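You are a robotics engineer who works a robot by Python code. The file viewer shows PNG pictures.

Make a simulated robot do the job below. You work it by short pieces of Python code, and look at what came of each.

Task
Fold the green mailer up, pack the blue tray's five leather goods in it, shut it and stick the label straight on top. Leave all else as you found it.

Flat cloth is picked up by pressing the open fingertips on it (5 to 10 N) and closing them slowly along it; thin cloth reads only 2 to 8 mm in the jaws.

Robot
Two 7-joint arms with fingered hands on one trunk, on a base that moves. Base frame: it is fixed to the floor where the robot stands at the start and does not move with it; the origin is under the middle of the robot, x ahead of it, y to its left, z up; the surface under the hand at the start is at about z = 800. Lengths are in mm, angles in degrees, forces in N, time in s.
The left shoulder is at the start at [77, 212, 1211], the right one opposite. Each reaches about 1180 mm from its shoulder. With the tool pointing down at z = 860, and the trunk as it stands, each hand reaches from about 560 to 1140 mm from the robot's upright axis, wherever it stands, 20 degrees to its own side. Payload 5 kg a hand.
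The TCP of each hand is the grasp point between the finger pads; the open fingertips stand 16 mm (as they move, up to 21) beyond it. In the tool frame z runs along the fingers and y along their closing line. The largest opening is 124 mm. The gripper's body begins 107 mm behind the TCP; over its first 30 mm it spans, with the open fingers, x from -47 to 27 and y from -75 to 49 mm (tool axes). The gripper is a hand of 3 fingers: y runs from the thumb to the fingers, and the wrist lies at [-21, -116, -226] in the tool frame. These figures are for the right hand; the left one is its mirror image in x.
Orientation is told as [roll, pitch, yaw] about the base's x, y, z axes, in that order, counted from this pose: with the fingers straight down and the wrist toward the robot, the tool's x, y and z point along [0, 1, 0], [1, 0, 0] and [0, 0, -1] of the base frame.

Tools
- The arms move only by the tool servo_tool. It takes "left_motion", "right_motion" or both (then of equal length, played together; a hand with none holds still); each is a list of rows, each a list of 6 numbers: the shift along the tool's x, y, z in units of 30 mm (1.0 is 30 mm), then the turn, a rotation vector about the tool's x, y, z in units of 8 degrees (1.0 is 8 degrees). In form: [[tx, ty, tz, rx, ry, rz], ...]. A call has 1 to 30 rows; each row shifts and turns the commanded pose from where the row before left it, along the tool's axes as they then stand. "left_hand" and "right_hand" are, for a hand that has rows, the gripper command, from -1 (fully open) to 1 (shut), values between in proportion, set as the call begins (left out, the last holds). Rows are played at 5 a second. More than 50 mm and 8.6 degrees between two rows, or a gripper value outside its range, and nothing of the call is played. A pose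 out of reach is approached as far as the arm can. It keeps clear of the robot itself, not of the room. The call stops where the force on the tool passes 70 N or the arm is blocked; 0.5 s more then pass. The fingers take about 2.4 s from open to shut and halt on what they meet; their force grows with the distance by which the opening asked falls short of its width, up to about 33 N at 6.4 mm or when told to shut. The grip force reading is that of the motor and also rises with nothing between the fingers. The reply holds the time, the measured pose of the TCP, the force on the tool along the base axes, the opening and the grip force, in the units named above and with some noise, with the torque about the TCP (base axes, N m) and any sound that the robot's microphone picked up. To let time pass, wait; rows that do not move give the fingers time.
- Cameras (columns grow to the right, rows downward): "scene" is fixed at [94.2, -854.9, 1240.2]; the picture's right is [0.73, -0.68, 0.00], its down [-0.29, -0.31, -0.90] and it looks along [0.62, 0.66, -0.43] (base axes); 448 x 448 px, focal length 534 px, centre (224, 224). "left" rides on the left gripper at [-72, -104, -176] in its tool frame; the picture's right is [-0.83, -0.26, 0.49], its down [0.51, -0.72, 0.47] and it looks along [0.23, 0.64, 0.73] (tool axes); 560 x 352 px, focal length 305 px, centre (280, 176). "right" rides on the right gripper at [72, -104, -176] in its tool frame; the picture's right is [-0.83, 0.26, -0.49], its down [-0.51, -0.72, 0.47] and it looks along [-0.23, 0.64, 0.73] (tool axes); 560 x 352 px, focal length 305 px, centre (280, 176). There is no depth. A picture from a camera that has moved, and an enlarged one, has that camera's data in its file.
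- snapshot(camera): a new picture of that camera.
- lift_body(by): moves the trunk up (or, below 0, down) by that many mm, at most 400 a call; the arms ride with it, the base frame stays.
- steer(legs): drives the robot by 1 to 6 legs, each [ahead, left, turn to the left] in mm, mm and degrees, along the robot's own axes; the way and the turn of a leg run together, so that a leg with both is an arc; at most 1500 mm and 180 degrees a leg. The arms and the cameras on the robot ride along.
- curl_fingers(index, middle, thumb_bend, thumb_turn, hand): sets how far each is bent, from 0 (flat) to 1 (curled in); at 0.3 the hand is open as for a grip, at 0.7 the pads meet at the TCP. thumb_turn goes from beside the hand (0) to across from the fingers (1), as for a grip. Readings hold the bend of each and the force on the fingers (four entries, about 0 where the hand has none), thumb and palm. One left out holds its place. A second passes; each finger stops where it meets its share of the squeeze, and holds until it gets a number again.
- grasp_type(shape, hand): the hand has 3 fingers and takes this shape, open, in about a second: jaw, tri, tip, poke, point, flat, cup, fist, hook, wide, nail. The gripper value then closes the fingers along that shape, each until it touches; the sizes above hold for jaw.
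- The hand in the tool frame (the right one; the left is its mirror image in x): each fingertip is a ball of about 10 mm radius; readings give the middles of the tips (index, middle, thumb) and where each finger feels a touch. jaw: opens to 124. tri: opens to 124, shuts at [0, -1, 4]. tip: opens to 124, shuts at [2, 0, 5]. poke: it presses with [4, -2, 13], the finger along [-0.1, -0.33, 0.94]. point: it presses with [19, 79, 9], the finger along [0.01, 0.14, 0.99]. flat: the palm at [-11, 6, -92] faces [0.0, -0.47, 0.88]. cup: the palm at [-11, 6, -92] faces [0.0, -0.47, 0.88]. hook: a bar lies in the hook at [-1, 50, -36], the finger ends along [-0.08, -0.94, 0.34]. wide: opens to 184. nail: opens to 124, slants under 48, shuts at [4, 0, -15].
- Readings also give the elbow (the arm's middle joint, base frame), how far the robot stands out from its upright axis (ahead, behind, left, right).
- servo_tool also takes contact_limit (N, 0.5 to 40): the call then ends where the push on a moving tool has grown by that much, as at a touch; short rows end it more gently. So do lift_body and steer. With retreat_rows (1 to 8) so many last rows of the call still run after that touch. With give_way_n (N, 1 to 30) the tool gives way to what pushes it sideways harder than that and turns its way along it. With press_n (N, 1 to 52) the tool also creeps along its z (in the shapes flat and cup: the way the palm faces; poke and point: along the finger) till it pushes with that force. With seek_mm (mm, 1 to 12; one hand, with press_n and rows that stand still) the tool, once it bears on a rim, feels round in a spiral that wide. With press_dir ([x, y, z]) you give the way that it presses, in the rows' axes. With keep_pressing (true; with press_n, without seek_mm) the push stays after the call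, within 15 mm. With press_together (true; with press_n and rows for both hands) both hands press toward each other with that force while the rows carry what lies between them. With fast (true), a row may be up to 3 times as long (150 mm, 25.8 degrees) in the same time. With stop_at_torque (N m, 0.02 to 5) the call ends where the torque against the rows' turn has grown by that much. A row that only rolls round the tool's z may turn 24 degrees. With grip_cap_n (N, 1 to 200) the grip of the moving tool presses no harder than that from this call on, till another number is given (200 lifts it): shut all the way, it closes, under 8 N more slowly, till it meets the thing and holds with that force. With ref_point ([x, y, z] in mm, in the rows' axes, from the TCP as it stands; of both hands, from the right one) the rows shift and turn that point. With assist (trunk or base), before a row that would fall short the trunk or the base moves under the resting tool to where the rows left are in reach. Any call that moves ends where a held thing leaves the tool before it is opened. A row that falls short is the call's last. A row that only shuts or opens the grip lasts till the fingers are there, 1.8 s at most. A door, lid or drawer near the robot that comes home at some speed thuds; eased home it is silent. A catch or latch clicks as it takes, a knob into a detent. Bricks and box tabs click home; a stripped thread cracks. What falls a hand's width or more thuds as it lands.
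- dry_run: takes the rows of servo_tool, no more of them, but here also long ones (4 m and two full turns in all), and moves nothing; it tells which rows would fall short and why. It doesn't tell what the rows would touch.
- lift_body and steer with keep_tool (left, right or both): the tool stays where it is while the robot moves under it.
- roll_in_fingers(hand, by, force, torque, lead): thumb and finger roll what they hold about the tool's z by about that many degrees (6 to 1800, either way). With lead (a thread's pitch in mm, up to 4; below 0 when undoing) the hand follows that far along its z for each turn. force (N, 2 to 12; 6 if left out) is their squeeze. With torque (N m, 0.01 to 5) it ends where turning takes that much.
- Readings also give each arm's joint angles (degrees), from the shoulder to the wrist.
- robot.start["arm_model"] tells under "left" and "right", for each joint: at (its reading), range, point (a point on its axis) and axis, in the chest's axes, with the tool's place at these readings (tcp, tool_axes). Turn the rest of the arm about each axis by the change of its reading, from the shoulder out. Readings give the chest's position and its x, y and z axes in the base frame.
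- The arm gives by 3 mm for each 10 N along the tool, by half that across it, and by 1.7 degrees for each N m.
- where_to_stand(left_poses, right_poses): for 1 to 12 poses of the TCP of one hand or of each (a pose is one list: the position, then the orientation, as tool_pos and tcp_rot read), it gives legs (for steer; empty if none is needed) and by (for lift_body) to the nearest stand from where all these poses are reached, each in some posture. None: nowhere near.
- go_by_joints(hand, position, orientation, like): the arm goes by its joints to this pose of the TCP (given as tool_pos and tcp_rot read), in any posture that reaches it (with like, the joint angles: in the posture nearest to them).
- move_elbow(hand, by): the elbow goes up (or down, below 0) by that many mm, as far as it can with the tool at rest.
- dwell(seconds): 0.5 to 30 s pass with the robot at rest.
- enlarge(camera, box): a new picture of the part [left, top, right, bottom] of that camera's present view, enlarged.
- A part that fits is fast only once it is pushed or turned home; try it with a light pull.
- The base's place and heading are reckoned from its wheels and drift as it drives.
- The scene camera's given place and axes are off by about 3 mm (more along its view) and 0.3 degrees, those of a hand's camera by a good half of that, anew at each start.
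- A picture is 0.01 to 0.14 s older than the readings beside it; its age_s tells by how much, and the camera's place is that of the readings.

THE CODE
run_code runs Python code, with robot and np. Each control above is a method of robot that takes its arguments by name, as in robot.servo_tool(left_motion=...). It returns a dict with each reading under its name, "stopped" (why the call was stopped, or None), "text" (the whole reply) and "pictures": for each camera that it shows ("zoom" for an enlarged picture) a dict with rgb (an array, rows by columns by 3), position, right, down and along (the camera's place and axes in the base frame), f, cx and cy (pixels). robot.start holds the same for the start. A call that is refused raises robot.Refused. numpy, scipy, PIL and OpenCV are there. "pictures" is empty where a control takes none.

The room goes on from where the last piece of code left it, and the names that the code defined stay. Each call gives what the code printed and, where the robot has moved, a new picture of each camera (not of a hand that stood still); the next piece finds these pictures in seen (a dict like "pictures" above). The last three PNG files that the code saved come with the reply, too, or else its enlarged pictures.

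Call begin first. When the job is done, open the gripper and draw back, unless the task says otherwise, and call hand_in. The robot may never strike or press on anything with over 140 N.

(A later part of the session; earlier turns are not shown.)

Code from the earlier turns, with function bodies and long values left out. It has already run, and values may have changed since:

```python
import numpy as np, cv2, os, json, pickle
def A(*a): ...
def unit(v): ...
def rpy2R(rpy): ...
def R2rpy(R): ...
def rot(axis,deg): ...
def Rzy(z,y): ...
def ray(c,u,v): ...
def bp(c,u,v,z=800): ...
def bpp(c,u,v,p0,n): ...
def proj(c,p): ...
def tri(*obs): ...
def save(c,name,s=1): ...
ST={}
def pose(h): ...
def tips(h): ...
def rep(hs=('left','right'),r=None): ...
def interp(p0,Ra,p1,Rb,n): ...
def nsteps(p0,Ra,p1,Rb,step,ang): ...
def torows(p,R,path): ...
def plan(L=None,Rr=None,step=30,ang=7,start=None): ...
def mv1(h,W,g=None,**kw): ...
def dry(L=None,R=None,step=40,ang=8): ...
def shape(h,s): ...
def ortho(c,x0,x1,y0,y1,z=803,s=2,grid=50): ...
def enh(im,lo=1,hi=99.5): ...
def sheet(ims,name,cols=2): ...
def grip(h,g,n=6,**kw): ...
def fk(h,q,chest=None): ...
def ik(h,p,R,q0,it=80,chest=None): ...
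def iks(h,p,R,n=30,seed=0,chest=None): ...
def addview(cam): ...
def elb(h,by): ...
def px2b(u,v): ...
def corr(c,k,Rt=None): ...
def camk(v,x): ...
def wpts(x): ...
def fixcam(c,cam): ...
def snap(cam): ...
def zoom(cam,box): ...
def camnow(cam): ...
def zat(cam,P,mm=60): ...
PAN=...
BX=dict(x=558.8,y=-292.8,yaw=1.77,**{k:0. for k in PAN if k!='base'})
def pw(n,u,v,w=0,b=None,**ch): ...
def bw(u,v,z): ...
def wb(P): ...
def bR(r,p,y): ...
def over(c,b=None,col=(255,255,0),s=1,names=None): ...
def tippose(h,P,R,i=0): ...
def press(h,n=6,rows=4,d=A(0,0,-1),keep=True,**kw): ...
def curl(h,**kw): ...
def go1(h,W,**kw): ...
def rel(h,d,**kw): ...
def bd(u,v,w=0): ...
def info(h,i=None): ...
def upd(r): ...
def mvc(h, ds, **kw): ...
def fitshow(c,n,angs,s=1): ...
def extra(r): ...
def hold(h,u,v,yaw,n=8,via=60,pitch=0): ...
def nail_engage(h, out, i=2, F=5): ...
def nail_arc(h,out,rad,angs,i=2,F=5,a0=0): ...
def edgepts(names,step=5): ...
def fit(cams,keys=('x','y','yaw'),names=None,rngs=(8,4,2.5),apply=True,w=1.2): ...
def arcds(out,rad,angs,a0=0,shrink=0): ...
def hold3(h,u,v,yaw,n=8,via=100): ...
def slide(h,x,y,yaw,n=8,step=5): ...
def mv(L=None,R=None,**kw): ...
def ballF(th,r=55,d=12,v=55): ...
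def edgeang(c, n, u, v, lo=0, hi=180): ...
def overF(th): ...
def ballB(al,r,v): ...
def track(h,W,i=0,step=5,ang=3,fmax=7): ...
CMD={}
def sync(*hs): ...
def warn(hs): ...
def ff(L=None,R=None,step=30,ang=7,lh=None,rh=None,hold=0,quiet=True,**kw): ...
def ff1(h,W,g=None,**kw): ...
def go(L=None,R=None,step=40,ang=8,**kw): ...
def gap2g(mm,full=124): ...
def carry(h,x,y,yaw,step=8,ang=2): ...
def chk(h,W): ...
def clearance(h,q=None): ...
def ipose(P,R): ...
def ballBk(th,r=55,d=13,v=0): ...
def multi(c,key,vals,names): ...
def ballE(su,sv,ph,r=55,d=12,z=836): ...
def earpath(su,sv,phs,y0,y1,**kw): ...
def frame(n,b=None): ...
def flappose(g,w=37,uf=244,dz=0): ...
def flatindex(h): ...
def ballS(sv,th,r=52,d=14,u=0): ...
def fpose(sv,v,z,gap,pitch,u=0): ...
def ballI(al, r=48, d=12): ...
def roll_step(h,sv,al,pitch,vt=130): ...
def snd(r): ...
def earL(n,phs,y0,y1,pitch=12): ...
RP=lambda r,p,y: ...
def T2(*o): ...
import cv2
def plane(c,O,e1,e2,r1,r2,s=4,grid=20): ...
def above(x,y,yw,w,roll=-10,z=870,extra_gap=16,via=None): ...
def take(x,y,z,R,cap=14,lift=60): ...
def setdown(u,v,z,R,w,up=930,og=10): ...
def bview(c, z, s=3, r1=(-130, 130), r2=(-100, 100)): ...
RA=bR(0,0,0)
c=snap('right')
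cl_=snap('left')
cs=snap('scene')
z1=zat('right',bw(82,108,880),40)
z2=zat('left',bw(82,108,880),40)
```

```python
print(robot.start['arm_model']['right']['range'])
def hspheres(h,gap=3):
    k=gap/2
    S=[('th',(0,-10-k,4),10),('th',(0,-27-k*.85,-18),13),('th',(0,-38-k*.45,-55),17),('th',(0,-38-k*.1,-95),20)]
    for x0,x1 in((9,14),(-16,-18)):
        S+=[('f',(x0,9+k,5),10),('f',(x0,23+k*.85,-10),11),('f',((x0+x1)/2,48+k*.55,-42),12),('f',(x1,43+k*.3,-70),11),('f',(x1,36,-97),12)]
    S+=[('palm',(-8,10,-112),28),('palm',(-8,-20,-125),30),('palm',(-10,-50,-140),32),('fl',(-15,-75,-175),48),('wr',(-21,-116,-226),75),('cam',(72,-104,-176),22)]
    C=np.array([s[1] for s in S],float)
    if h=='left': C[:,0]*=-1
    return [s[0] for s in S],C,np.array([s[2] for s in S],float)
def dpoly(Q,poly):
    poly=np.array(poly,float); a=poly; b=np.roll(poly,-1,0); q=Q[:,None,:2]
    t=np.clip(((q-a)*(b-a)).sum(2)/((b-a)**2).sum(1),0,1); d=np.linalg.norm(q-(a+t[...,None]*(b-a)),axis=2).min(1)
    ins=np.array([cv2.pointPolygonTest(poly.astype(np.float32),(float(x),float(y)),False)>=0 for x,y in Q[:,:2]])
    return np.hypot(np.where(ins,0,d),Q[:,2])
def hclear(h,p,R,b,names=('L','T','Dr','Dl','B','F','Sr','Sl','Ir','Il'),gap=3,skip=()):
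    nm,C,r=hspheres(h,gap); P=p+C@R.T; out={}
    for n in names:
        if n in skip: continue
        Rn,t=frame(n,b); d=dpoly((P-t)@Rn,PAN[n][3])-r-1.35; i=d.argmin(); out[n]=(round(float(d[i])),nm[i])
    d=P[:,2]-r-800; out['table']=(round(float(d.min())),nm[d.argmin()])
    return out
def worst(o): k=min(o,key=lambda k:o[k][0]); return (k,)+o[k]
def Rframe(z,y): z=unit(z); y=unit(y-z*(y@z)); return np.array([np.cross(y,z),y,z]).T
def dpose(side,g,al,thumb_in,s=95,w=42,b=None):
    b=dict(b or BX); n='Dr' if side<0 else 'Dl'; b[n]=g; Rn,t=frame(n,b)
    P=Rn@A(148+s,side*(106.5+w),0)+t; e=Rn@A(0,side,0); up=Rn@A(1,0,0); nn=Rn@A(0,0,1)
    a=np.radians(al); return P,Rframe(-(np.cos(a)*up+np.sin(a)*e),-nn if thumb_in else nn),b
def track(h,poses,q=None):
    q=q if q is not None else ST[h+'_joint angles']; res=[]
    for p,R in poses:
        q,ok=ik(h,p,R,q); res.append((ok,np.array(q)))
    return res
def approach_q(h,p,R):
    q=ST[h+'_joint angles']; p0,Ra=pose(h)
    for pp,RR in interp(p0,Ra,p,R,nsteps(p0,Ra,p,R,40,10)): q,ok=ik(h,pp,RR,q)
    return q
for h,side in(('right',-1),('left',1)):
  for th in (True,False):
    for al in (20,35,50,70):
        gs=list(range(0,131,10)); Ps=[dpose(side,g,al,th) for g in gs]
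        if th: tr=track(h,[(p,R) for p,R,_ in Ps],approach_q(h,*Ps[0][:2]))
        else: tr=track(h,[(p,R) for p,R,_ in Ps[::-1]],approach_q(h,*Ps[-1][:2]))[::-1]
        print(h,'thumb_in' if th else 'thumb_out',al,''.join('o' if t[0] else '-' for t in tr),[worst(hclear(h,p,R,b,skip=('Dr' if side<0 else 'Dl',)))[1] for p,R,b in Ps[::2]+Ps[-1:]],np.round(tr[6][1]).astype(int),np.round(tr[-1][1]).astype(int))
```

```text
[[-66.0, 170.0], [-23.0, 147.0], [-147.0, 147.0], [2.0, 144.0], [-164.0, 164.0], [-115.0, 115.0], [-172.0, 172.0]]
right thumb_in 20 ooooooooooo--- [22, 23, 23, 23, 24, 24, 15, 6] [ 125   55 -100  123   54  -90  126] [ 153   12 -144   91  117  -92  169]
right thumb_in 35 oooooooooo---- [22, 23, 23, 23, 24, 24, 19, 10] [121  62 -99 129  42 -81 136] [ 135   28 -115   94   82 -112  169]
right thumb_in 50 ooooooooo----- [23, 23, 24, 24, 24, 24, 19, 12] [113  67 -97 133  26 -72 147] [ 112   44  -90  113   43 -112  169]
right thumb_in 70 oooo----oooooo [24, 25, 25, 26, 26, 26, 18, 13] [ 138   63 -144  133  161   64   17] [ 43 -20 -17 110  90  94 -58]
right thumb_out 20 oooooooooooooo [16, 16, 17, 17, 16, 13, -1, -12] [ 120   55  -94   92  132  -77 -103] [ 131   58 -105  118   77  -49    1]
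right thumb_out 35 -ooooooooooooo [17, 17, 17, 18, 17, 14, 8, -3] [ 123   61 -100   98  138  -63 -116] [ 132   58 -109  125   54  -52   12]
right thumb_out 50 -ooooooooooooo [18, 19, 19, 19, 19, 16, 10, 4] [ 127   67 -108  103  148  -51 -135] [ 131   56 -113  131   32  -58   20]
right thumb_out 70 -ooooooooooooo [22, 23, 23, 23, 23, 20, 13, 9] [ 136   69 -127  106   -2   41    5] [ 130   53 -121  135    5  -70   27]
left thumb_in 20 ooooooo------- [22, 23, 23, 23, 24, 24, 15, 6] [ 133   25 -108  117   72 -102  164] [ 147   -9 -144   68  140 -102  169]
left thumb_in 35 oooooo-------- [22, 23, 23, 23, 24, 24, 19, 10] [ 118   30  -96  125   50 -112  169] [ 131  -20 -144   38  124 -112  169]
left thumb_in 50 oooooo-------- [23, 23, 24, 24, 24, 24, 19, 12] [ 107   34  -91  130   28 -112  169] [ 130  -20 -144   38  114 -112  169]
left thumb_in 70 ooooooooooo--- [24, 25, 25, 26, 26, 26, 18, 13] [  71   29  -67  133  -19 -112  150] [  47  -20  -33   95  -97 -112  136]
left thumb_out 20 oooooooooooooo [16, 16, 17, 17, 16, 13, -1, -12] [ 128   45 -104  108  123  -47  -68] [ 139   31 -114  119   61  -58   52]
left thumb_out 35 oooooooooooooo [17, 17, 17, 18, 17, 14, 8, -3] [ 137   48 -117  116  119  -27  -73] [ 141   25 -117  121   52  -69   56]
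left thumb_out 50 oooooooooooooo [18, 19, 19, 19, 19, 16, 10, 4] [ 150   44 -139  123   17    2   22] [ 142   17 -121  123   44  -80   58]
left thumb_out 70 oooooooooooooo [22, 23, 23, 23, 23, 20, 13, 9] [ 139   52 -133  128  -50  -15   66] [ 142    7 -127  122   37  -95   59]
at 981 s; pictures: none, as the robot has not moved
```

```python
def both(g,L,al=15,s=98,w=40):
    b=dict(BX,L=L,Dl=g,Dr=g); out={}
    for h,side in(('left',1),('right',-1)):
        P,R,_=dpose(side,g,al,False,s=s,w=w,b=b); out[h]=(P,R)
    return out,b
def hh(o,gap=3):
    Z=[]
    for h in('left','right'):
        nm,C,r=hspheres(h,gap); Z.append((o[h][0]+C@o[h][1].T,r))
    return round(float((np.linalg.norm(Z[0][0][:,None]-Z[1][0],axis=2)-Z[0][1][:,None]-Z[1][1]).min()))
L0=BX['L']
for al in (5,15):
  print('al',al)
  path=[(94,L0)]+[(g,L0) for g in range(80,-1,-10)]
  q={h:approach_q(h,*both(*path[0],al=al)[0][h]) for h in('left','right')}
  for g,L in path:
    for h in q: q[h],ok=ik(h,*both(g,L,al=al)[0][h],q[h])
  for g,L in [(g,L0) for g in (0,15,30,45,60,75,94)]+[(94,L) for L in (10,20,30,40,50,57,63)]:
    o,b=both(g,L,al=al); line=f'{g} {L:.0f} hh {hh(o)}'
    for h in q:
        q[h],ok=ik(h,*o[h],q[h]); cl=clearance(h,list(q[h])); k=min(cl,key=cl.get)
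        line+=f" | {ok} {np.round(q[h]).astype(int)} {worst(hclear(h,*o[h],b,skip=('Dr' if h=='right' else 'Dl',)))} {k} {cl[k]:.0f}"
    print(line)
```

```text
al 5
0 -1 hh 141 | True [ 118   26  -92   75  129 -106 -118] ('L', 15, 'f') card 107 | True [ 132   29 -119   68  131 -112 -156] ('L', 15, 'f') table 310
15 -1 hh 199 | True [ 118   30  -91   80  131  -96 -105] ('L', 15, 'f') card 111 | True [ 133   33 -119   70  137 -107 -142] ('L', 15, 'f') table 311
30 -1 hh 188 | True [118  34 -92  86 132 -86 -92] ('L', 15, 'f') card 127 | True [ 134   36 -119   74  142 -100 -129] ('L', 15, 'f') card2 306
45 -1 hh 160 | True [119  37 -93  92 130 -75 -78] ('L', 15, 'f') card 150 | True [ 135   40 -120   78  145  -91 -117] ('L', 15, 'f') card2 286
60 -1 hh 133 | True [121  40 -95  98 126 -65 -63] ('L', 15, 'f') card 177 | True [ 137   44 -121   84  146  -80 -104] ('L', 15, 'f') card2 271
75 -1 hh 111 | True [125  42 -99 103 120 -54 -45] ('L', 15, 'f') card 207 | True [ 140   47 -123   90  146  -69  -91] ('L', 15, 'f') card2 263
94 -1 hh 87 | True [ 131   41 -107  109  107  -44  -17] ('L', 11, 'f') card 243 | True [ 145   49 -128   97  142  -55  -72] ('L', 11, 'f') card2 267
94 10 hh 87 | True [ 136   42 -113  118   87  -37   -3] ('L', 11, 'f') disp 289 | True [ 148   56 -130  107  134  -44  -73] ('L', 11, 'f') card2 242
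94 20 hh 87 | True [ 136   43 -115  126   63  -37   14] ('L', 11, 'f') disp 277 | True [ 150   61 -133  115  126  -33  -73] ('L', 11, 'f') card2 220
94 30 hh 87 | True [ 131   43 -113  132   41  -44   25] ('L', 11, 'f') disp 252 | True [ 152   65 -138  122  115  -23  -71] ('L', 11, 'f') card2 200
94 40 hh 87 | True [ 125   43 -112  137   23  -53   30] ('L', 11, 'f') disp 221 | True [ 153   68 -144  127   96  -12  -64] ('L', 11, 'f') card2 183
94 50 hh 87 | True [ 119   42 -114  139    6  -62   32] ('L', 11, 'f') disp 188 | True [ 137   76 -131  130   57   -9  -39] ('L', 11, 'f') card2 118
94 57 hh 87 | True [ 115   41 -116  140   -5  -67   31] ('L', 11, 'f') disp 162 | True [ 111   80 -108  131   30   -7  -22] ('L', 11, 'f') card2 75
94 63 hh 87 | True [ 112   39 -118  139  -14  -71   31] ('Sl', 4, 'th') disp 140 | True [ 80  80 -80 131   3  -6  -5] ('Sr', 4, 'th') card2 48
al 15
0 -1 hh 219 | True [ 117   30  -91   78  133 -100 -124] ('L', 14, 'f') card 97 | True [ 130   32 -117   66  136 -112 -162] ('L', 14, 'f') table 307
15 -1 hh 231 | True [ 118   34  -91   84  134  -89 -111] ('L', 14, 'f') card 117 | True [ 131   36 -117   70  141 -104 -148] ('L', 14, 'f') tray 299
30 -1 hh 201 | True [118  38 -92  91 132 -77 -98] ('L', 15, 'f') card 142 | True [ 133   41 -117   76  144  -95 -135] ('L', 15, 'f') card2 275
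45 -1 hh 171 | True [120  42 -94  98 129 -66 -83] ('L', 15, 'f') card 173 | True [ 135   45 -118   82  146  -85 -122] ('L', 15, 'f') card2 256
60 -1 hh 141 | True [123  44 -98 104 122 -55 -65] ('L', 15, 'f') card 207 | True [ 138   49 -120   89  145  -73 -109] ('L', 15, 'f') card2 244
75 -1 hh 115 | True [ 129   44 -104  110  112  -45  -43] ('L', 15, 'f') card 240 | True [ 141   52 -123   96  143  -61  -95] ('L', 15, 'f') card2 241
94 -1 hh 86 | True [ 137   41 -113  115   93  -37   -8] ('L', 13, 'f') card 278 | True [ 147   53 -129  104  136  -46  -73] ('L', 13, 'f') card2 256
94 10 hh 86 | True [ 139   42 -117  124   67  -35   12] ('L', 13, 'f') disp 290 | True [ 150   59 -133  113  127  -34  -73] ('L', 13, 'f') card2 232
94 20 hh 86 | True [ 135   43 -115  130   45  -42   24] ('L', 13, 'f') disp 268 | True [ 153   64 -137  121  116  -24  -71] ('L', 13, 'f') card2 212
94 30 hh 86 | True [ 129   42 -114  136   26  -52   30] ('L', 13, 'f') disp 239 | True [ 155   67 -144  126   98  -12  -63] ('L', 13, 'f') card2 196
94 40 hh 86 | True [ 123   41 -115  139   10  -61   33] ('L', 13, 'f') disp 206 | True [ 141   75 -133  130   58  -10  -38] ('L', 13, 'f') card2 130
94 50 hh 86 | True [ 117   39 -118  140   -6  -70   32] ('L', 13, 'f') disp 171 | True [ 106   80 -102  132   19   -8  -14] ('L', 13, 'f') card2 70
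94 57 hh 86 | True [ 113   38 -120  139  -17  -75   31] ('Il', 12, 'f') disp 145 | True [ 70  80 -70 132 -15  -7   9] ('Ir', 12, 'f') card2 41
94 63 hh 86 | True [ 110   36 -123  138  -26  -79   30] ('Sl', 4, 'th') disp 122 | True [ 42  76 -43 131 -38  -5  22] ('Sr', 4, 'th') card2 27
at 981 s; pictures: none, as the robot has not moved
```

```python
AL,SS,WW=4,98,42
o,b=both(0,L0,al=AL,s=SS,w=WW)
pre={h:(o[h][0]-o[h][1][:,2]*65,o[h][1]) for h in o}
sync(); ff(R=[(bw(-14,-200,950),RA)],rh=gap2g(34),hold=1,grip_cap_n=200)
WR=[(bw(0,-260,1060),bR(0,0,80)),(bw(70,-230,1075),bR(0,0,140)),pre['right']]
WL=[(bw(0,260,1060),bR(0,0,-80)),(bw(70,230,1075),bR(0,0,-140)),pre['left']]
chk('right',WR); chk('left',WL)
print(dry(R=WR,step=60,ang=15)); print(dry(L=WL,step=60,ang=15))
```

```text
True [128  69 -93  96 127 -78 -64] elbow [ 167 -819 1242] {}
True [ 129   46  -95   72  129 -112 -115] elbow [ 322 -703 1268] {}
True [ 143   24 -133   65  141 -112 -162] elbow [ 387 -560 1367] {}
True [ 142   63 -106  123  110  -52  -17] elbow [ 209  449 1296] {}
True [131  43 -97  93 136 -86 -83] elbow [ 340  340 1286] {}
True [ 125   25  -95   74  135 -108 -118] elbow [ 421  206 1252] {}
every row is in reach
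right fingertips at the last pose, as now bent (base frame): [[620.0, -433.0, 1033.0], [616.0, -409.0, 1035.0], [672.0, -417.0, 1029.0]]
{'stopped': None, 'text': 'every row is in reach\nright fingertips at the last pose, as now bent (base frame): [[620.0, -433.0, 1033.0], [616.0, -409.0, 1035.0], [672.0, -417.0, 1029.0]]', 'every row is in reach': '', 'right fingertips at the last pose, as now bent (base frame)': [[620.0, -433.0, 1033.0], [616.0, -409.0, 1035.0], [672.0, -417.0, 1029.0]], 'pictures': {}}
every row is in reach
left fingertips at the last pose, as now bent (base frame): [[566.0, -115.0, 1036.0], [570.0, -140.0, 1037.0], [632.0, -115.0, 1030.0]]
{'stopped': None, 'text': 'every row is in reach\nleft fingertips at the last pose, as now bent (base frame): [[566.0, -115.0, 1036.0], [570.0, -140.0, 1037.0], [632.0, -115.0, 1030.0]]', 'every row is in reach': '', 'left fingertips at the last pose, as now bent (base frame)': [[566.0, -115.0, 1036.0], [570.0, -140.0, 1037.0], [632.0, -115.0, 1030.0]], 'pictures': {}}
at 983 s; pictures: scene, right
```

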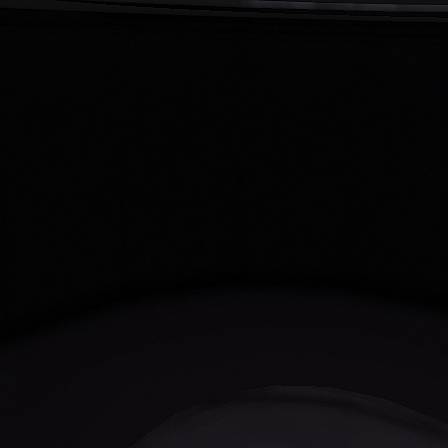

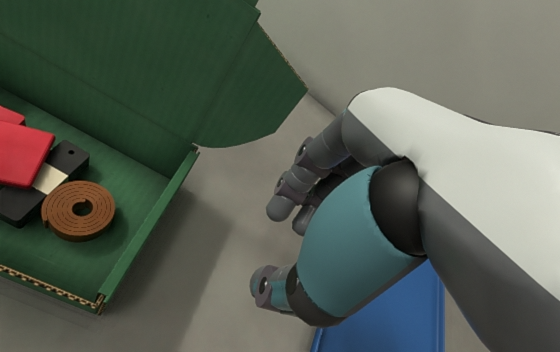

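```python
sync(); ff(L=WL,R=WR,lh=gap2g(34),step=35,ang=7,hold=2); go(L=pre['left'],R=pre['right'])
cr=snap('right'); cl_=snap('left'); cs=snap('scene')
fit([cs,cr,cl_],keys=('x','y','yaw','L','Dl','Dr'),rngs=(4,2.5),apply=False)
sheet([over(cr,BX),over(cl_,BX),over(cs,BX)],'o.png',2); info('left'); info('right')
print(ST['left_joint angles'],ST['right_joint angles'])
```

```text
left p [ 600.2 -118.5 1036.6] rpy [   4.    -6.4 -172.1] F [-0.9 -0.3 -0.7] gap 33.0 ff [0.1, 0.1, 0.1, 0.0, 0.0, 0.0]
right p [ 644.2 -420.8 1036. ] rpy [  -4.    -5.7 -171.9] F [ 0.3 -0.6 -0.7] gap 34.6 ff [0.0, 0.0, 0.0, 0.0, 0.0, 0.0]
fit {'x': 523.2, 'y': -283.9, 'yaw': 8.5, 'L': 3.0, 'Dl': -3.8, 'Dr': -5.2} n [55, 12, 13] med 0.16
left tips(b) [[  73.   161.3 1033.8]
 [  74.3  136.1 1034.7]
 [ 128.9  152.  1029.4]] F [-0.9 -0.3 -0.7] ff [0.1, 0.1, 0.1, 0.0, 0.0, 0.0] touch None
right tips(b) [[  73.9 -161.7 1033.1]
 [  73.9 -136.2 1035. ]
 [ 128.6 -152.1 1029.6]] F [ 0.3 -0.6 -0.7] ff [0.0, 0.0, 0.0, 0.0, 0.0, 0.0] touch None
[124.1, 25.0, -93.8, 73.4, 134.5, -108.9, -117.7] [138.3, 27.6, -122.8, 65.9, 135.2, -114.9, -157.4]
at 991 s; pictures: scene, right, left, o.png
```

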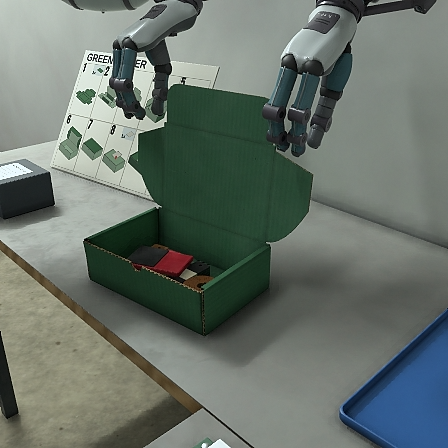

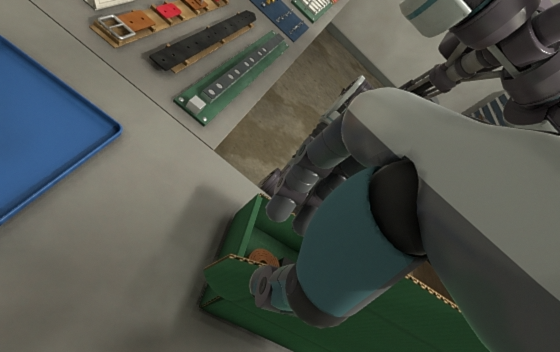

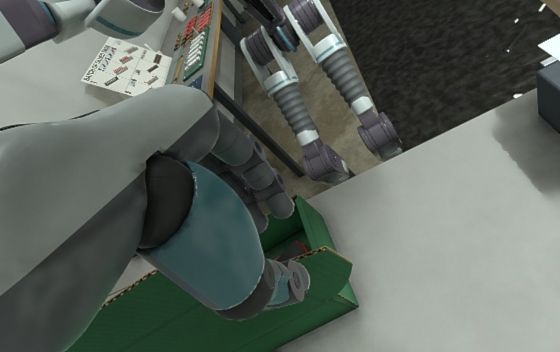

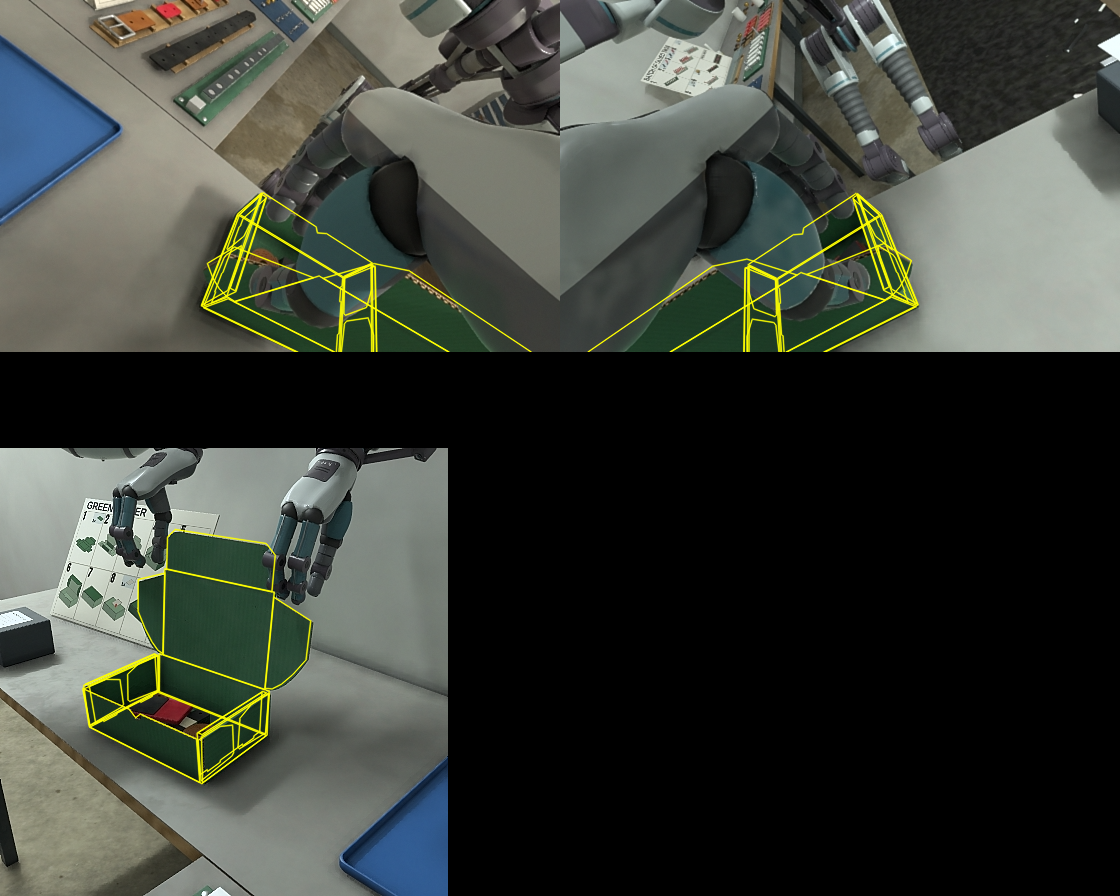

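```python
BX.update(x=522.7,y=-283.9,yaw=8.4,L=0.0); L0=0.0
B2=lambda g,L: both(g,L,al=AL,s=SS,w=WW)[0]
o=B2(0,L0); go(L=o['left'],R=o['right'],step=15)
r=upd(robot.servo_tool(left_motion=[[0.]*6]*8,right_motion=[[0.]*6]*8,left_hand=1.,right_hand=1.,grip_cap_n=28)); info('left'); info('right')
def run2(path,**kw):
    O=[B2(g,L) for g,L in path]
    return ff(L=[o['left'] for o in O],R=[o['right'] for o in O],**kw)
run2([(g,L0) for g in range(5,46,5)],step=10,ang=4,hold=2); info('left'); info('right'); rep()
cr=snap('right'); cl_=snap('left'); cs=snap('scene'); b=dict(BX,Dl=45,Dr=45)
sheet([over(cr,b),over(cl_,b),over(cs,b)],'o.png',2)
```

```text
left p [ 591.7 -122.6  970.8] rpy [   4.    -5.  -171.5] F [0.6 0.3 0.4] gap 33.0 ff [0.0, 0.0, 0.1, 0.0, 0.0, 0.0]
right p [ 637.8 -417.2  972.3] rpy [  -3.8   -5.  -171.5] F [-1.  -0.8 -0.3] gap 34.6 ff [0.1, 0.1, 0.0, 0.0, 0.0, 0.1]
left tips(b) [[ 84.9 160.8 966.4]
 [ 84.7 134.4 968.7]
 [102.  150.9 966.9]] F [ 0.4 -1.   1.4] ff [18.2, 8.9, 0.0, 0.0, 27.3, 0.0] touch [[-10.7, -0.9, 5.1], [15.2, 0.0, 3.9], [-2.6, -4.5, 2.6]]
right tips(b) [[  87.5 -155.8  968.3]
 [  86.2 -133.6  969.6]
 [ 104.1 -148.1  968.2]] F [ 0.3 -0.7  0.1] ff [17.0, 8.9, 0.1, 0.0, 25.5, 0.0] touch [[7.4, -1.4, 4.1], [-15.0, 1.0, 5.2], [-1.7, -3.5, 2.7]]
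left tips(b) [[ 52.6 140.8 970. ]
 [ 67.  120.8 968.9]
 [ 69.8 145.4 968.6]] F [ 0.5 -1.  -1.1] ff [15.9, 12.5, 0.0, 0.1, 28.1, 0.1] touch [[-8.5, -2.0, 3.3], [15.9, 2.6, 5.0], [-0.8, -4.5, 2.7]]
right tips(b) [[  53.9 -138.3  972.1]
 [  69.4 -122.2  972. ]
 [  70.7 -147.5  971.7]] F [ 0.8  0.8 -0.2] ff [15.9, 10.7, 0.1, 0.1, 26.5, 0.0] touch [[6.4, -0.8, 3.4], [-17.3, 0.0, 3.5], [1.7, -4.2, 2.6]]
left p [ 564.  -138.1  973.3] rpy [   0.8   -3.5 -126.9] F [ 0.5 -1.  -1.1] gap 0.1 ff [15.9, 12.5, 0.0, 0.1, 28.1, 0.1]
right p [ 606.  -412.1  975.1] rpy [ -0.4  -3.8 143.5] F [ 0.8  0.8 -0.2] gap 0.0 ff [15.9, 10.7, 0.1, 0.1, 26.5, 0.0]
at 1001 s; pictures: scene, right, left, o.png
```

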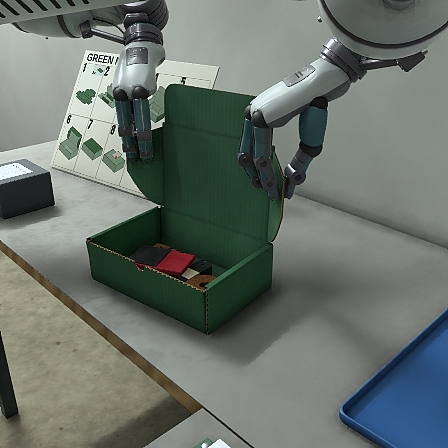

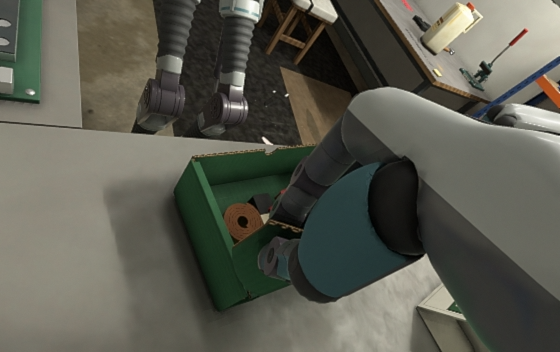

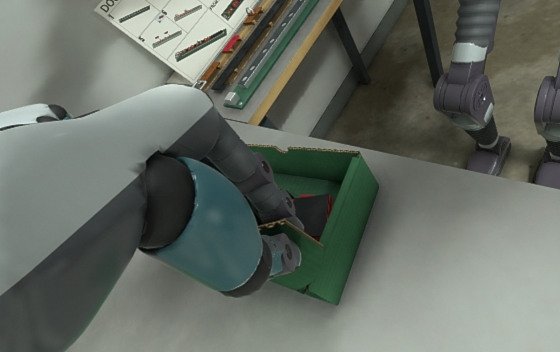

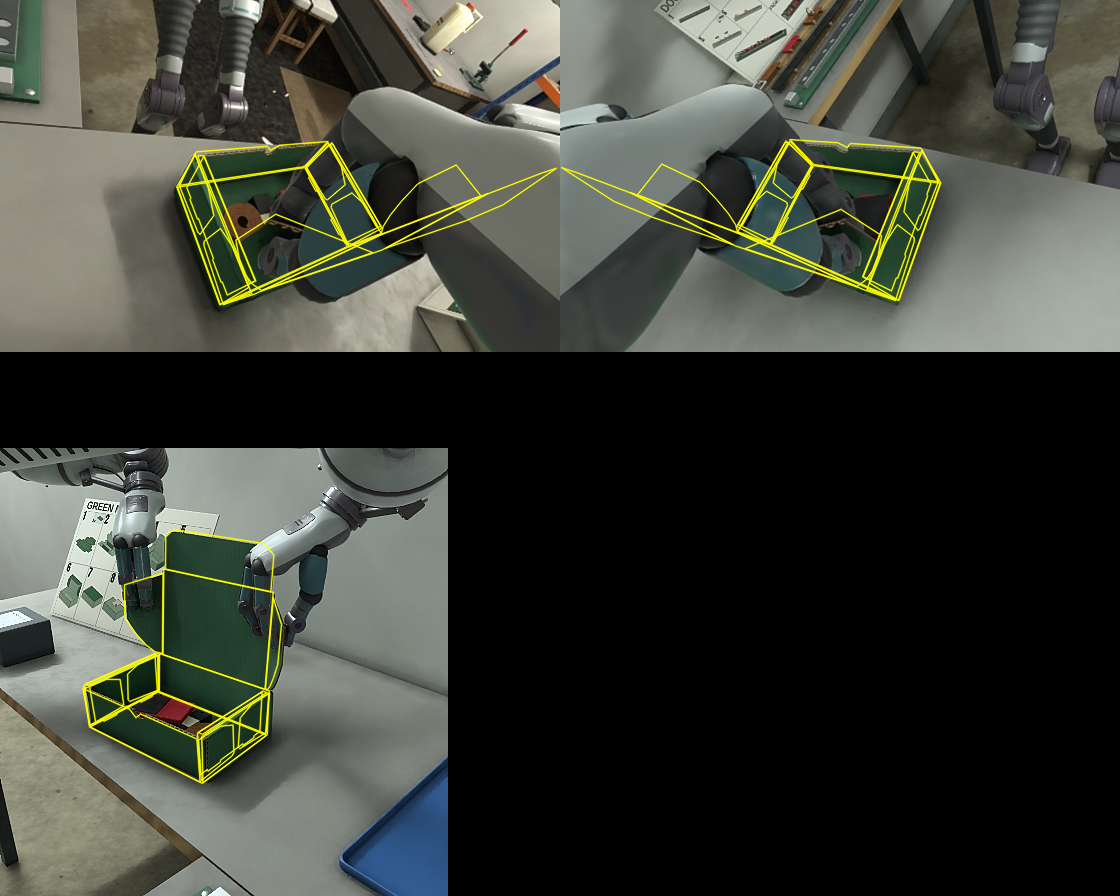

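```python
run2([(g,L0) for g in range(50,99,4)],step=10,ang=4,hold=3); info('left'); info('right'); rep()
cr=snap('right'); cl_=snap('left'); cs=snap('scene')
BX.update(Dl=90,Dr=90,x=528,L=3)
b=fit([cs,cr,cl_],keys=('x','y','yaw','L'),names=['base','F','B','Sr','Sl','L','T'],rngs=(8,4,2.5))
sheet([over(cr,b),over(cl_,b),over(cs,b),cr,cl_,cs],'o.png',3)
```

```text
left tips(b) [[ 37.   98.5 969.9]
 [ 64.2  97.  969. ]
 [ 46.3 114.5 971.2]] F [-0.1  0.6  0.5] ff [16.0, 12.0, 0.0, 0.0, 28.0, 0.1] touch [[-12.3, -1.5, 3.7], [15.9, 2.3, 4.4], [-2.4, -3.2, 3.0]]
right tips(b) [[  45.7  -94.7  972.2]
 [  66.   -97.2  969.7]
 [  49.7 -113.8  972.4]] F [ 0.7  0.  -0.8] ff [16.4, 10.2, 0.0, 0.0, 26.6, 0.0] touch [[6.6, -0.7, 4.3], [-15.2, -0.1, 4.8], [0.2, -2.5, 3.2]]
left p [ 555.9 -174.   974.5] rpy [ -1.2   0.5 -73.8] F [-0.1  0.6  0.5] gap 0.1 ff [16.0, 12.0, 0.0, 0.0, 28.0, 0.1]
right p [ 588.4 -378.   975.5] rpy [ 1.1  0.5 90.9] F [ 0.7  0.  -0.8] gap 0.0 ff [16.4, 10.2, 0.0, 0.0, 26.6, 0.0]
fit {'x': 527.8, 'y': -285.5, 'yaw': 8.7, 'L': 3.5} n [7, 53, 58] med 0.24
at 1004 s; pictures: scene, right, left, o.png
```

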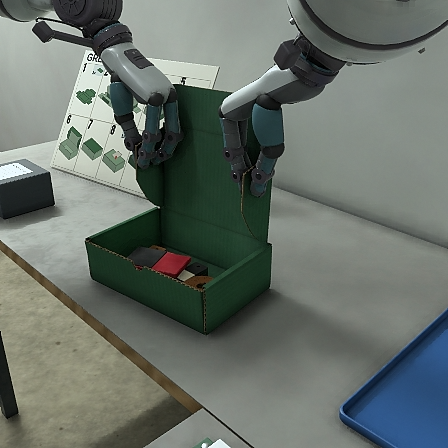

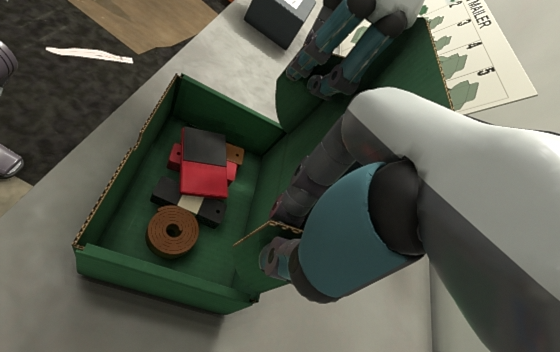

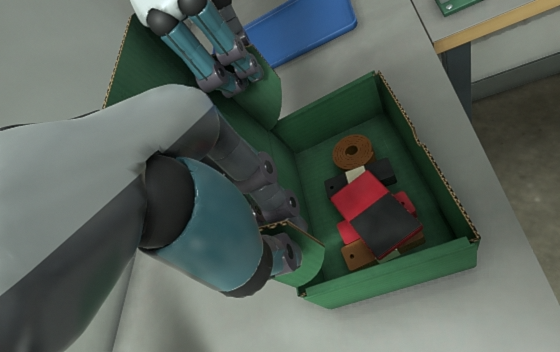

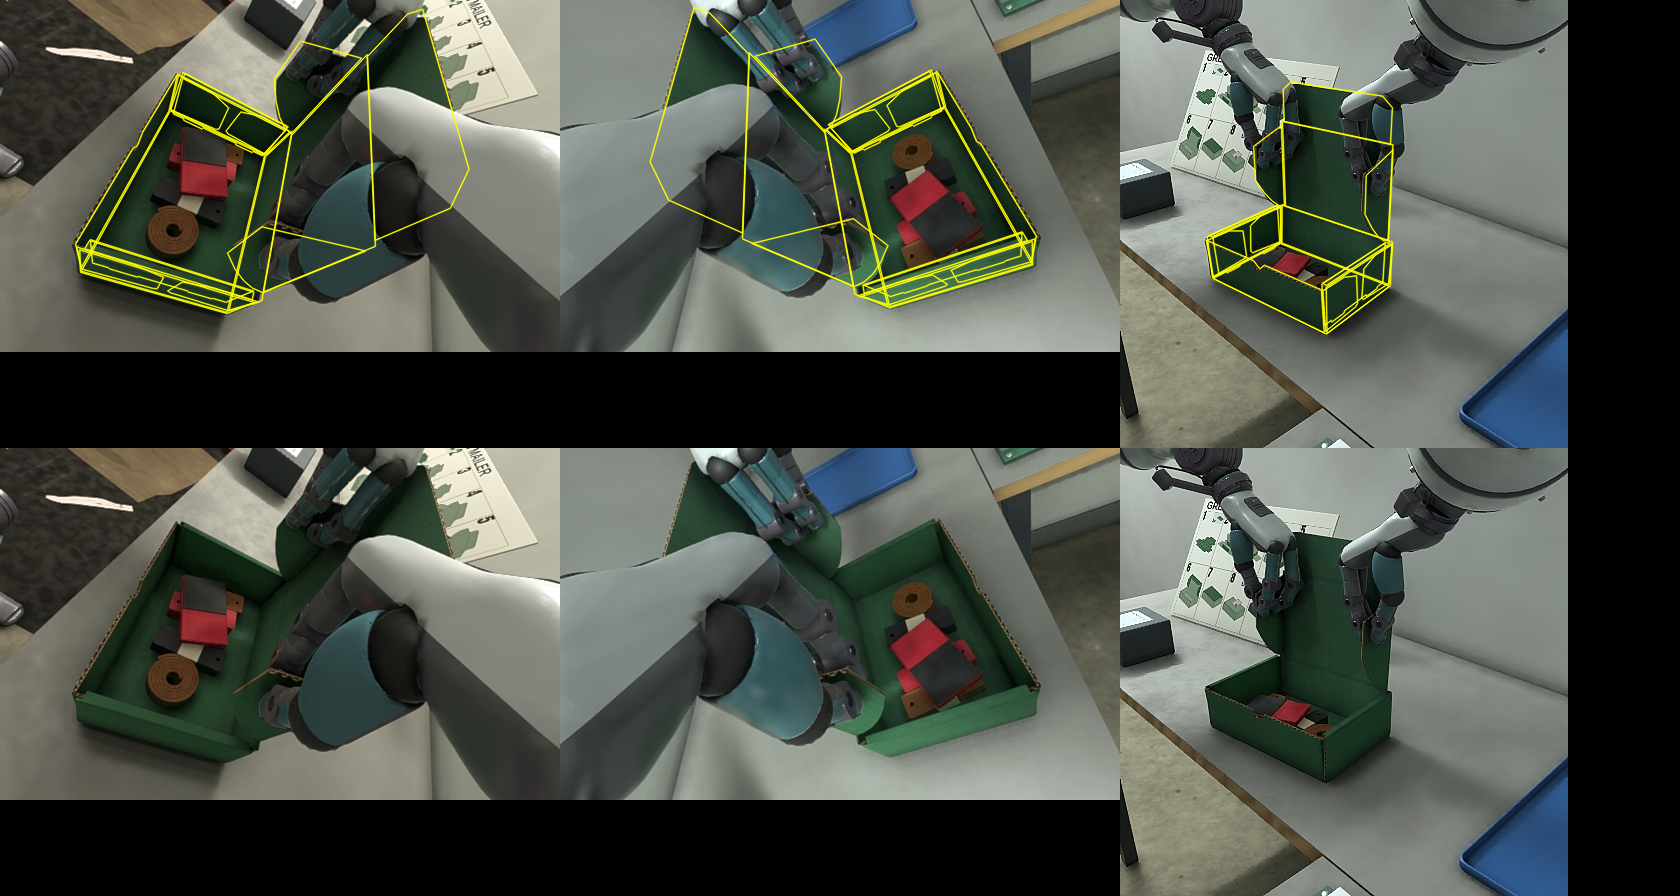

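```python
BX.update(Dl=92,Dr=93)
H0=pw('B',148,0,1.35); AX=bd(0,-1,0); S0={h:CMD[h] for h in CMD}; Lc=BX['L']
def swing(a):
    Q=rot(AX,a); return {h:(H0+Q@(S0[h][0]-H0),Q@S0[h][1]) for h in S0}
print(wb(swing(45)['left'][0]),wb(swing(45)['right'][0]))
def runs(angs,**kw):
    O=[swing(a) for a in angs]; return ff(L=[o['left'] for o in O],R=[o['right'] for o in O],**kw)
runs(range(2,29,2),step=10,ang=4,hold=3); rep()
cr=snap('right'); cl_=snap('left'); cs=snap('scene')
BX.update(L=Lc+28)
b=fit([cs,cr,cl_],keys=('x','y','yaw','L'),names=['base','F','B','Sr','Sl','L','T'],rngs=(6,4,2.5))
sheet([over(cr,b),over(cl_,b),over(cs,b),cr,cl_,cs],'o.png',3)
```

```text
[-15.7 104.1 919.6] [-16.5 -99.9 918.8]
left p [ 511.8 -180.4  946. ] rpy [ 26.7  -2.9 -74.6] F [0.5 0.1 0.7] gap 0.1 ff [16.5, 10.0, 0.0, 0.1, 26.7, 0.0]
right p [ 543.8 -386.2  947.1] rpy [-26.9  -3.3  91.3] F [-2.2 -0.6  3.5] gap 0.0 ff [16.8, 10.3, 0.0, 0.0, 26.9, 0.0]
fit {'x': 526.6, 'y': -285.7, 'yaw': 8.3, 'L': 31.2} n [1, 52, 55] med 0.13
at 1008 s; pictures: scene, right, left, o.png
```

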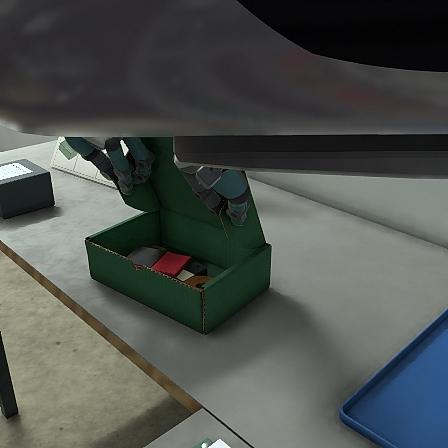

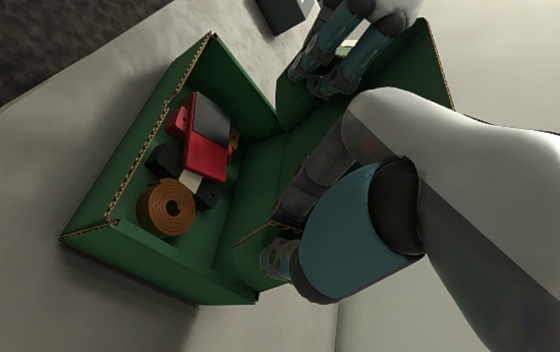

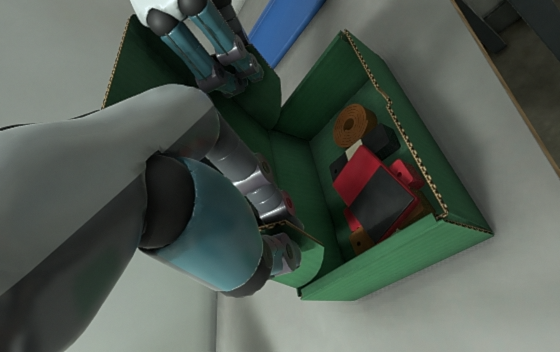

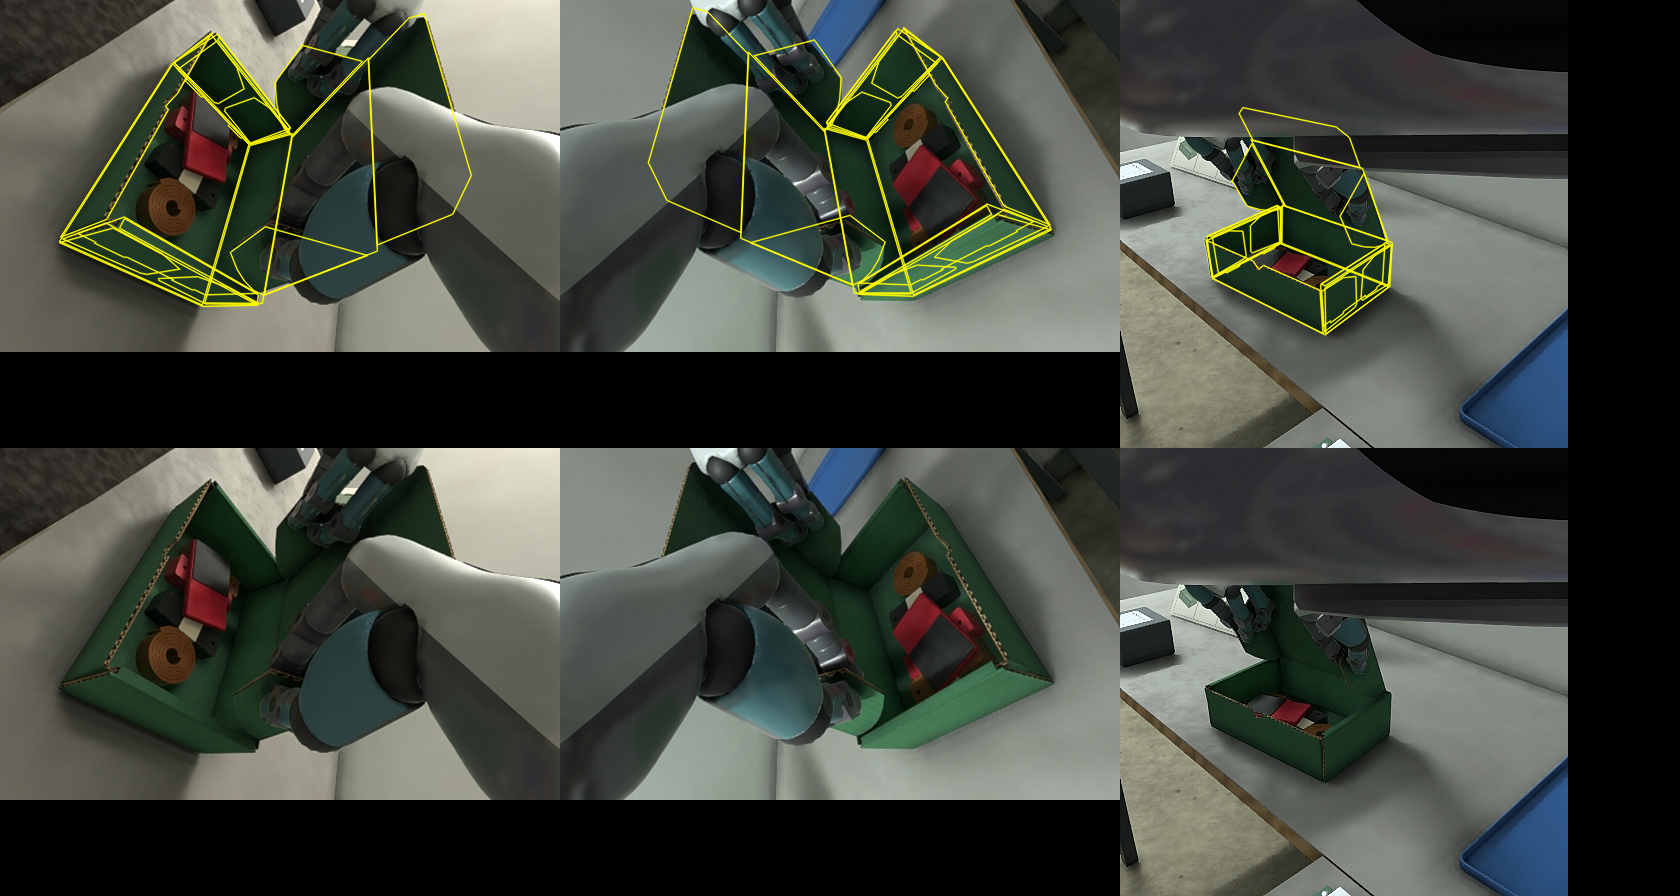

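```python
print(ST['left_joint angles'],ST['right_joint angles'],ST['right_elbow'])
runs(range(30,41,2),step=10,ang=4,hold=1); rep(); print(ST['left_joint angles'],ST['right_joint angles'],ST['right_elbow'],clearance('right')['card2'])
runs(range(42,51,2),step=10,ang=4,hold=3); rep(); print(ST['left_joint angles'],ST['right_joint angles'],ST['right_elbow'],clearance('right')['card2'])
cr=snap('right'); cl_=snap('left'); cs=snap('scene')
BX.update(L=Lc+50)
b=fit([cs,cr,cl_],keys=('x','y','yaw','L'),names=['base','F','B','Sr','Sl','L','T'],rngs=(6,4,2.5))
sheet([over(cr,b),over(cl_,b),over(cs,b)],'o.png',3)
```

```text
[130.7, 42.6, -114.5, 130.5, 41.0, -43.2, 30.2] [138.0, 67.8, -123.0, 120.6, 107.3, -28.1, -62.0] [165.8, -819.0, 1275.1]
left p [ 498.5 -182.3  926.4] rpy [ 38.6  -4.3 -75.3] F [ 0.4 -0.8 -0.8] gap 0.1 ff [16.5, 11.7, 0.0, 0.0, 27.3, 0.1]
right p [ 532.5 -387.4  928.7] rpy [-38.7  -5.   92.3] F [-1.3  0.8  3.7] gap 0.0 ff [15.9, 12.0, 0.1, 0.0, 27.1, 0.0]
[124.1, 42.3, -113.7, 136.1, 19.8, -54.4, 36.0] [134.9, 73.0, -124.5, 126.3, 89.4, -16.8, -57.2] [130.1, -835.3, 1246.3] 133.5348916621436
left p [ 491.7 -183.5  910.4] rpy [ 48.6  -5.4 -76. ] F [ 1.4 -2.7 -2.2] gap 0.1 ff [16.6, 10.8, 0.1, 0.1, 25.8, 0.0]
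right p [ 523.6 -387.5  910.4] rpy [-49.1  -6.1  93.3] F [-1.   0.6  4.4] gap 0.0 ff [16.0, 12.1, 0.0, 0.1, 26.8, 0.0]
[117.7, 41.1, -115.2, 138.5, 3.3, -63.1, 37.1] [120.0, 77.0, -115.0, 129.2, 54.7, -9.5, -36.1] [103.2, -843.7, 1209.5] 95.73981784627739
fit {'x': 529.8, 'y': -286.7, 'yaw': 10.3, 'L': 53.4} n [0, 71, 38] med 0.27
at 1011 s; pictures: scene, right, left, o.png
```

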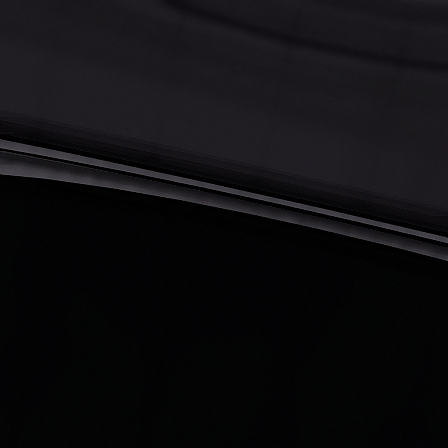

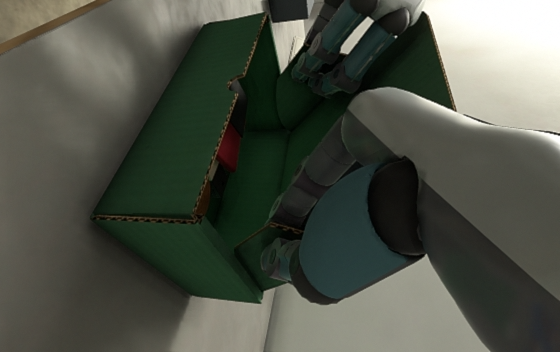

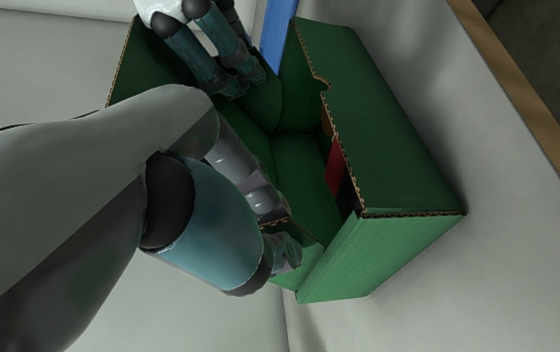

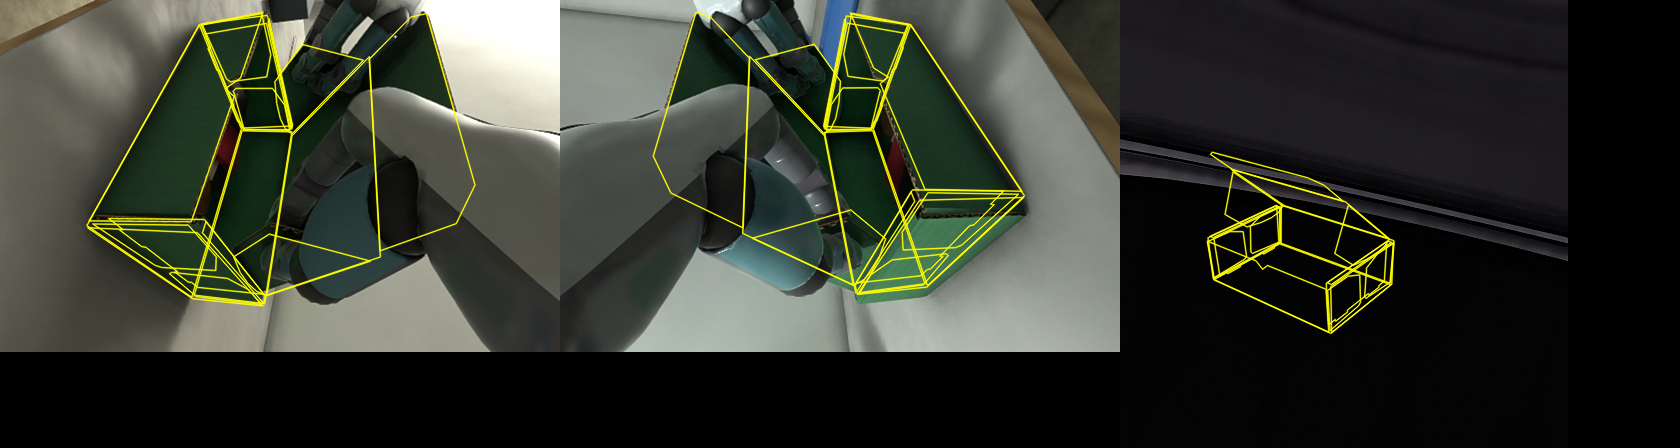

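```python
BX.update(x=526.6,y=-285.7,yaw=8.3,L=53)
r=upd(robot.servo_tool(left_motion=[[0.]*6]*6,right_motion=[[0.]*6]*6,left_hand=gap2g(22),right_hand=gap2g(22))); info('left'); info('right')
sync(); W={}
for h,sd in(('left',1),('right',-1)):
    p,R=CMD[h]; p1=p-R[:,2]*58; W[h]=[(p1,R),(p1+bd(0,sd*120,5),R)]
    chk(h,W[h])
print(dry(L=W['left'],R=W['right'])['text'][:300])
cr=snap('right'); cl_=snap('left'); sheet([over(cr,BX),over(cl_,BX)],'o.png',2)
```

```text
left tips(b) [[-20.2  84.5 904.4]
 [ -5.   86.7 921.9]
 [-20.7 128.  907.6]] F [0.  0.  0.8] ff [0.1, 0.0, 0.0, 0.0, 0.1, 0.0] touch None
right tips(b) [[ -17.5  -78.2  903.3]
 [  -2.5  -81.9  920.1]
 [ -16.5 -122.3  905.1]] F [-0.1 -0.1 -0.4] ff [0.0, 0.1, 0.0, 0.1, 0.0, 0.0] touch None
False [ 93  42 -84 141  13 -72  13] elbow [ 317  326 1056] {}
False [ 63  58 -49 141  32 -54 -15] elbow [ 151  428 1006] {}
True [ 127   83 -119  136   63  -13  -44] elbow [  51 -857 1217] {}
True [ 134   93 -121  126  124  -22 -107] elbow [ -28 -864 1204] {}
left hand would fall short: row 2, 3, 4, 5, 6 (row 2: joint 4 at its end (1 is at the shoulder); short by 10.0 mm and 0.0 degrees; the last pose is in reach with the trunk moved by 100.0 mm; with assist the robot looks for a place from which the rows are in reach)
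left fingertips at the last pose, as now bent (base frame): [[435.0, -93.0, 946.0], [450.0, -88.0, 964.0], [429.0, -50.0, 950.0]]
right fingertips at the last pose, as now bent (base frame): [[496.0, -493.0, 945.0], [511.0, -495.0, 962.0], [502.0, -536.0, 947.0]]
left hand would fall short: row 2, 3, 4, 5, 6 (row 2: joint 4 at its end (1 is at the shoulder); short by 10.0 mm and 0.0 degrees; the last pose is in reach with the trunk moved by 100.0 mm; with assist the robot looks for a place from which the rows are in reach)
left fingertips at the last pose, a
at 1014 s; pictures: scene, right, left, o.png
```

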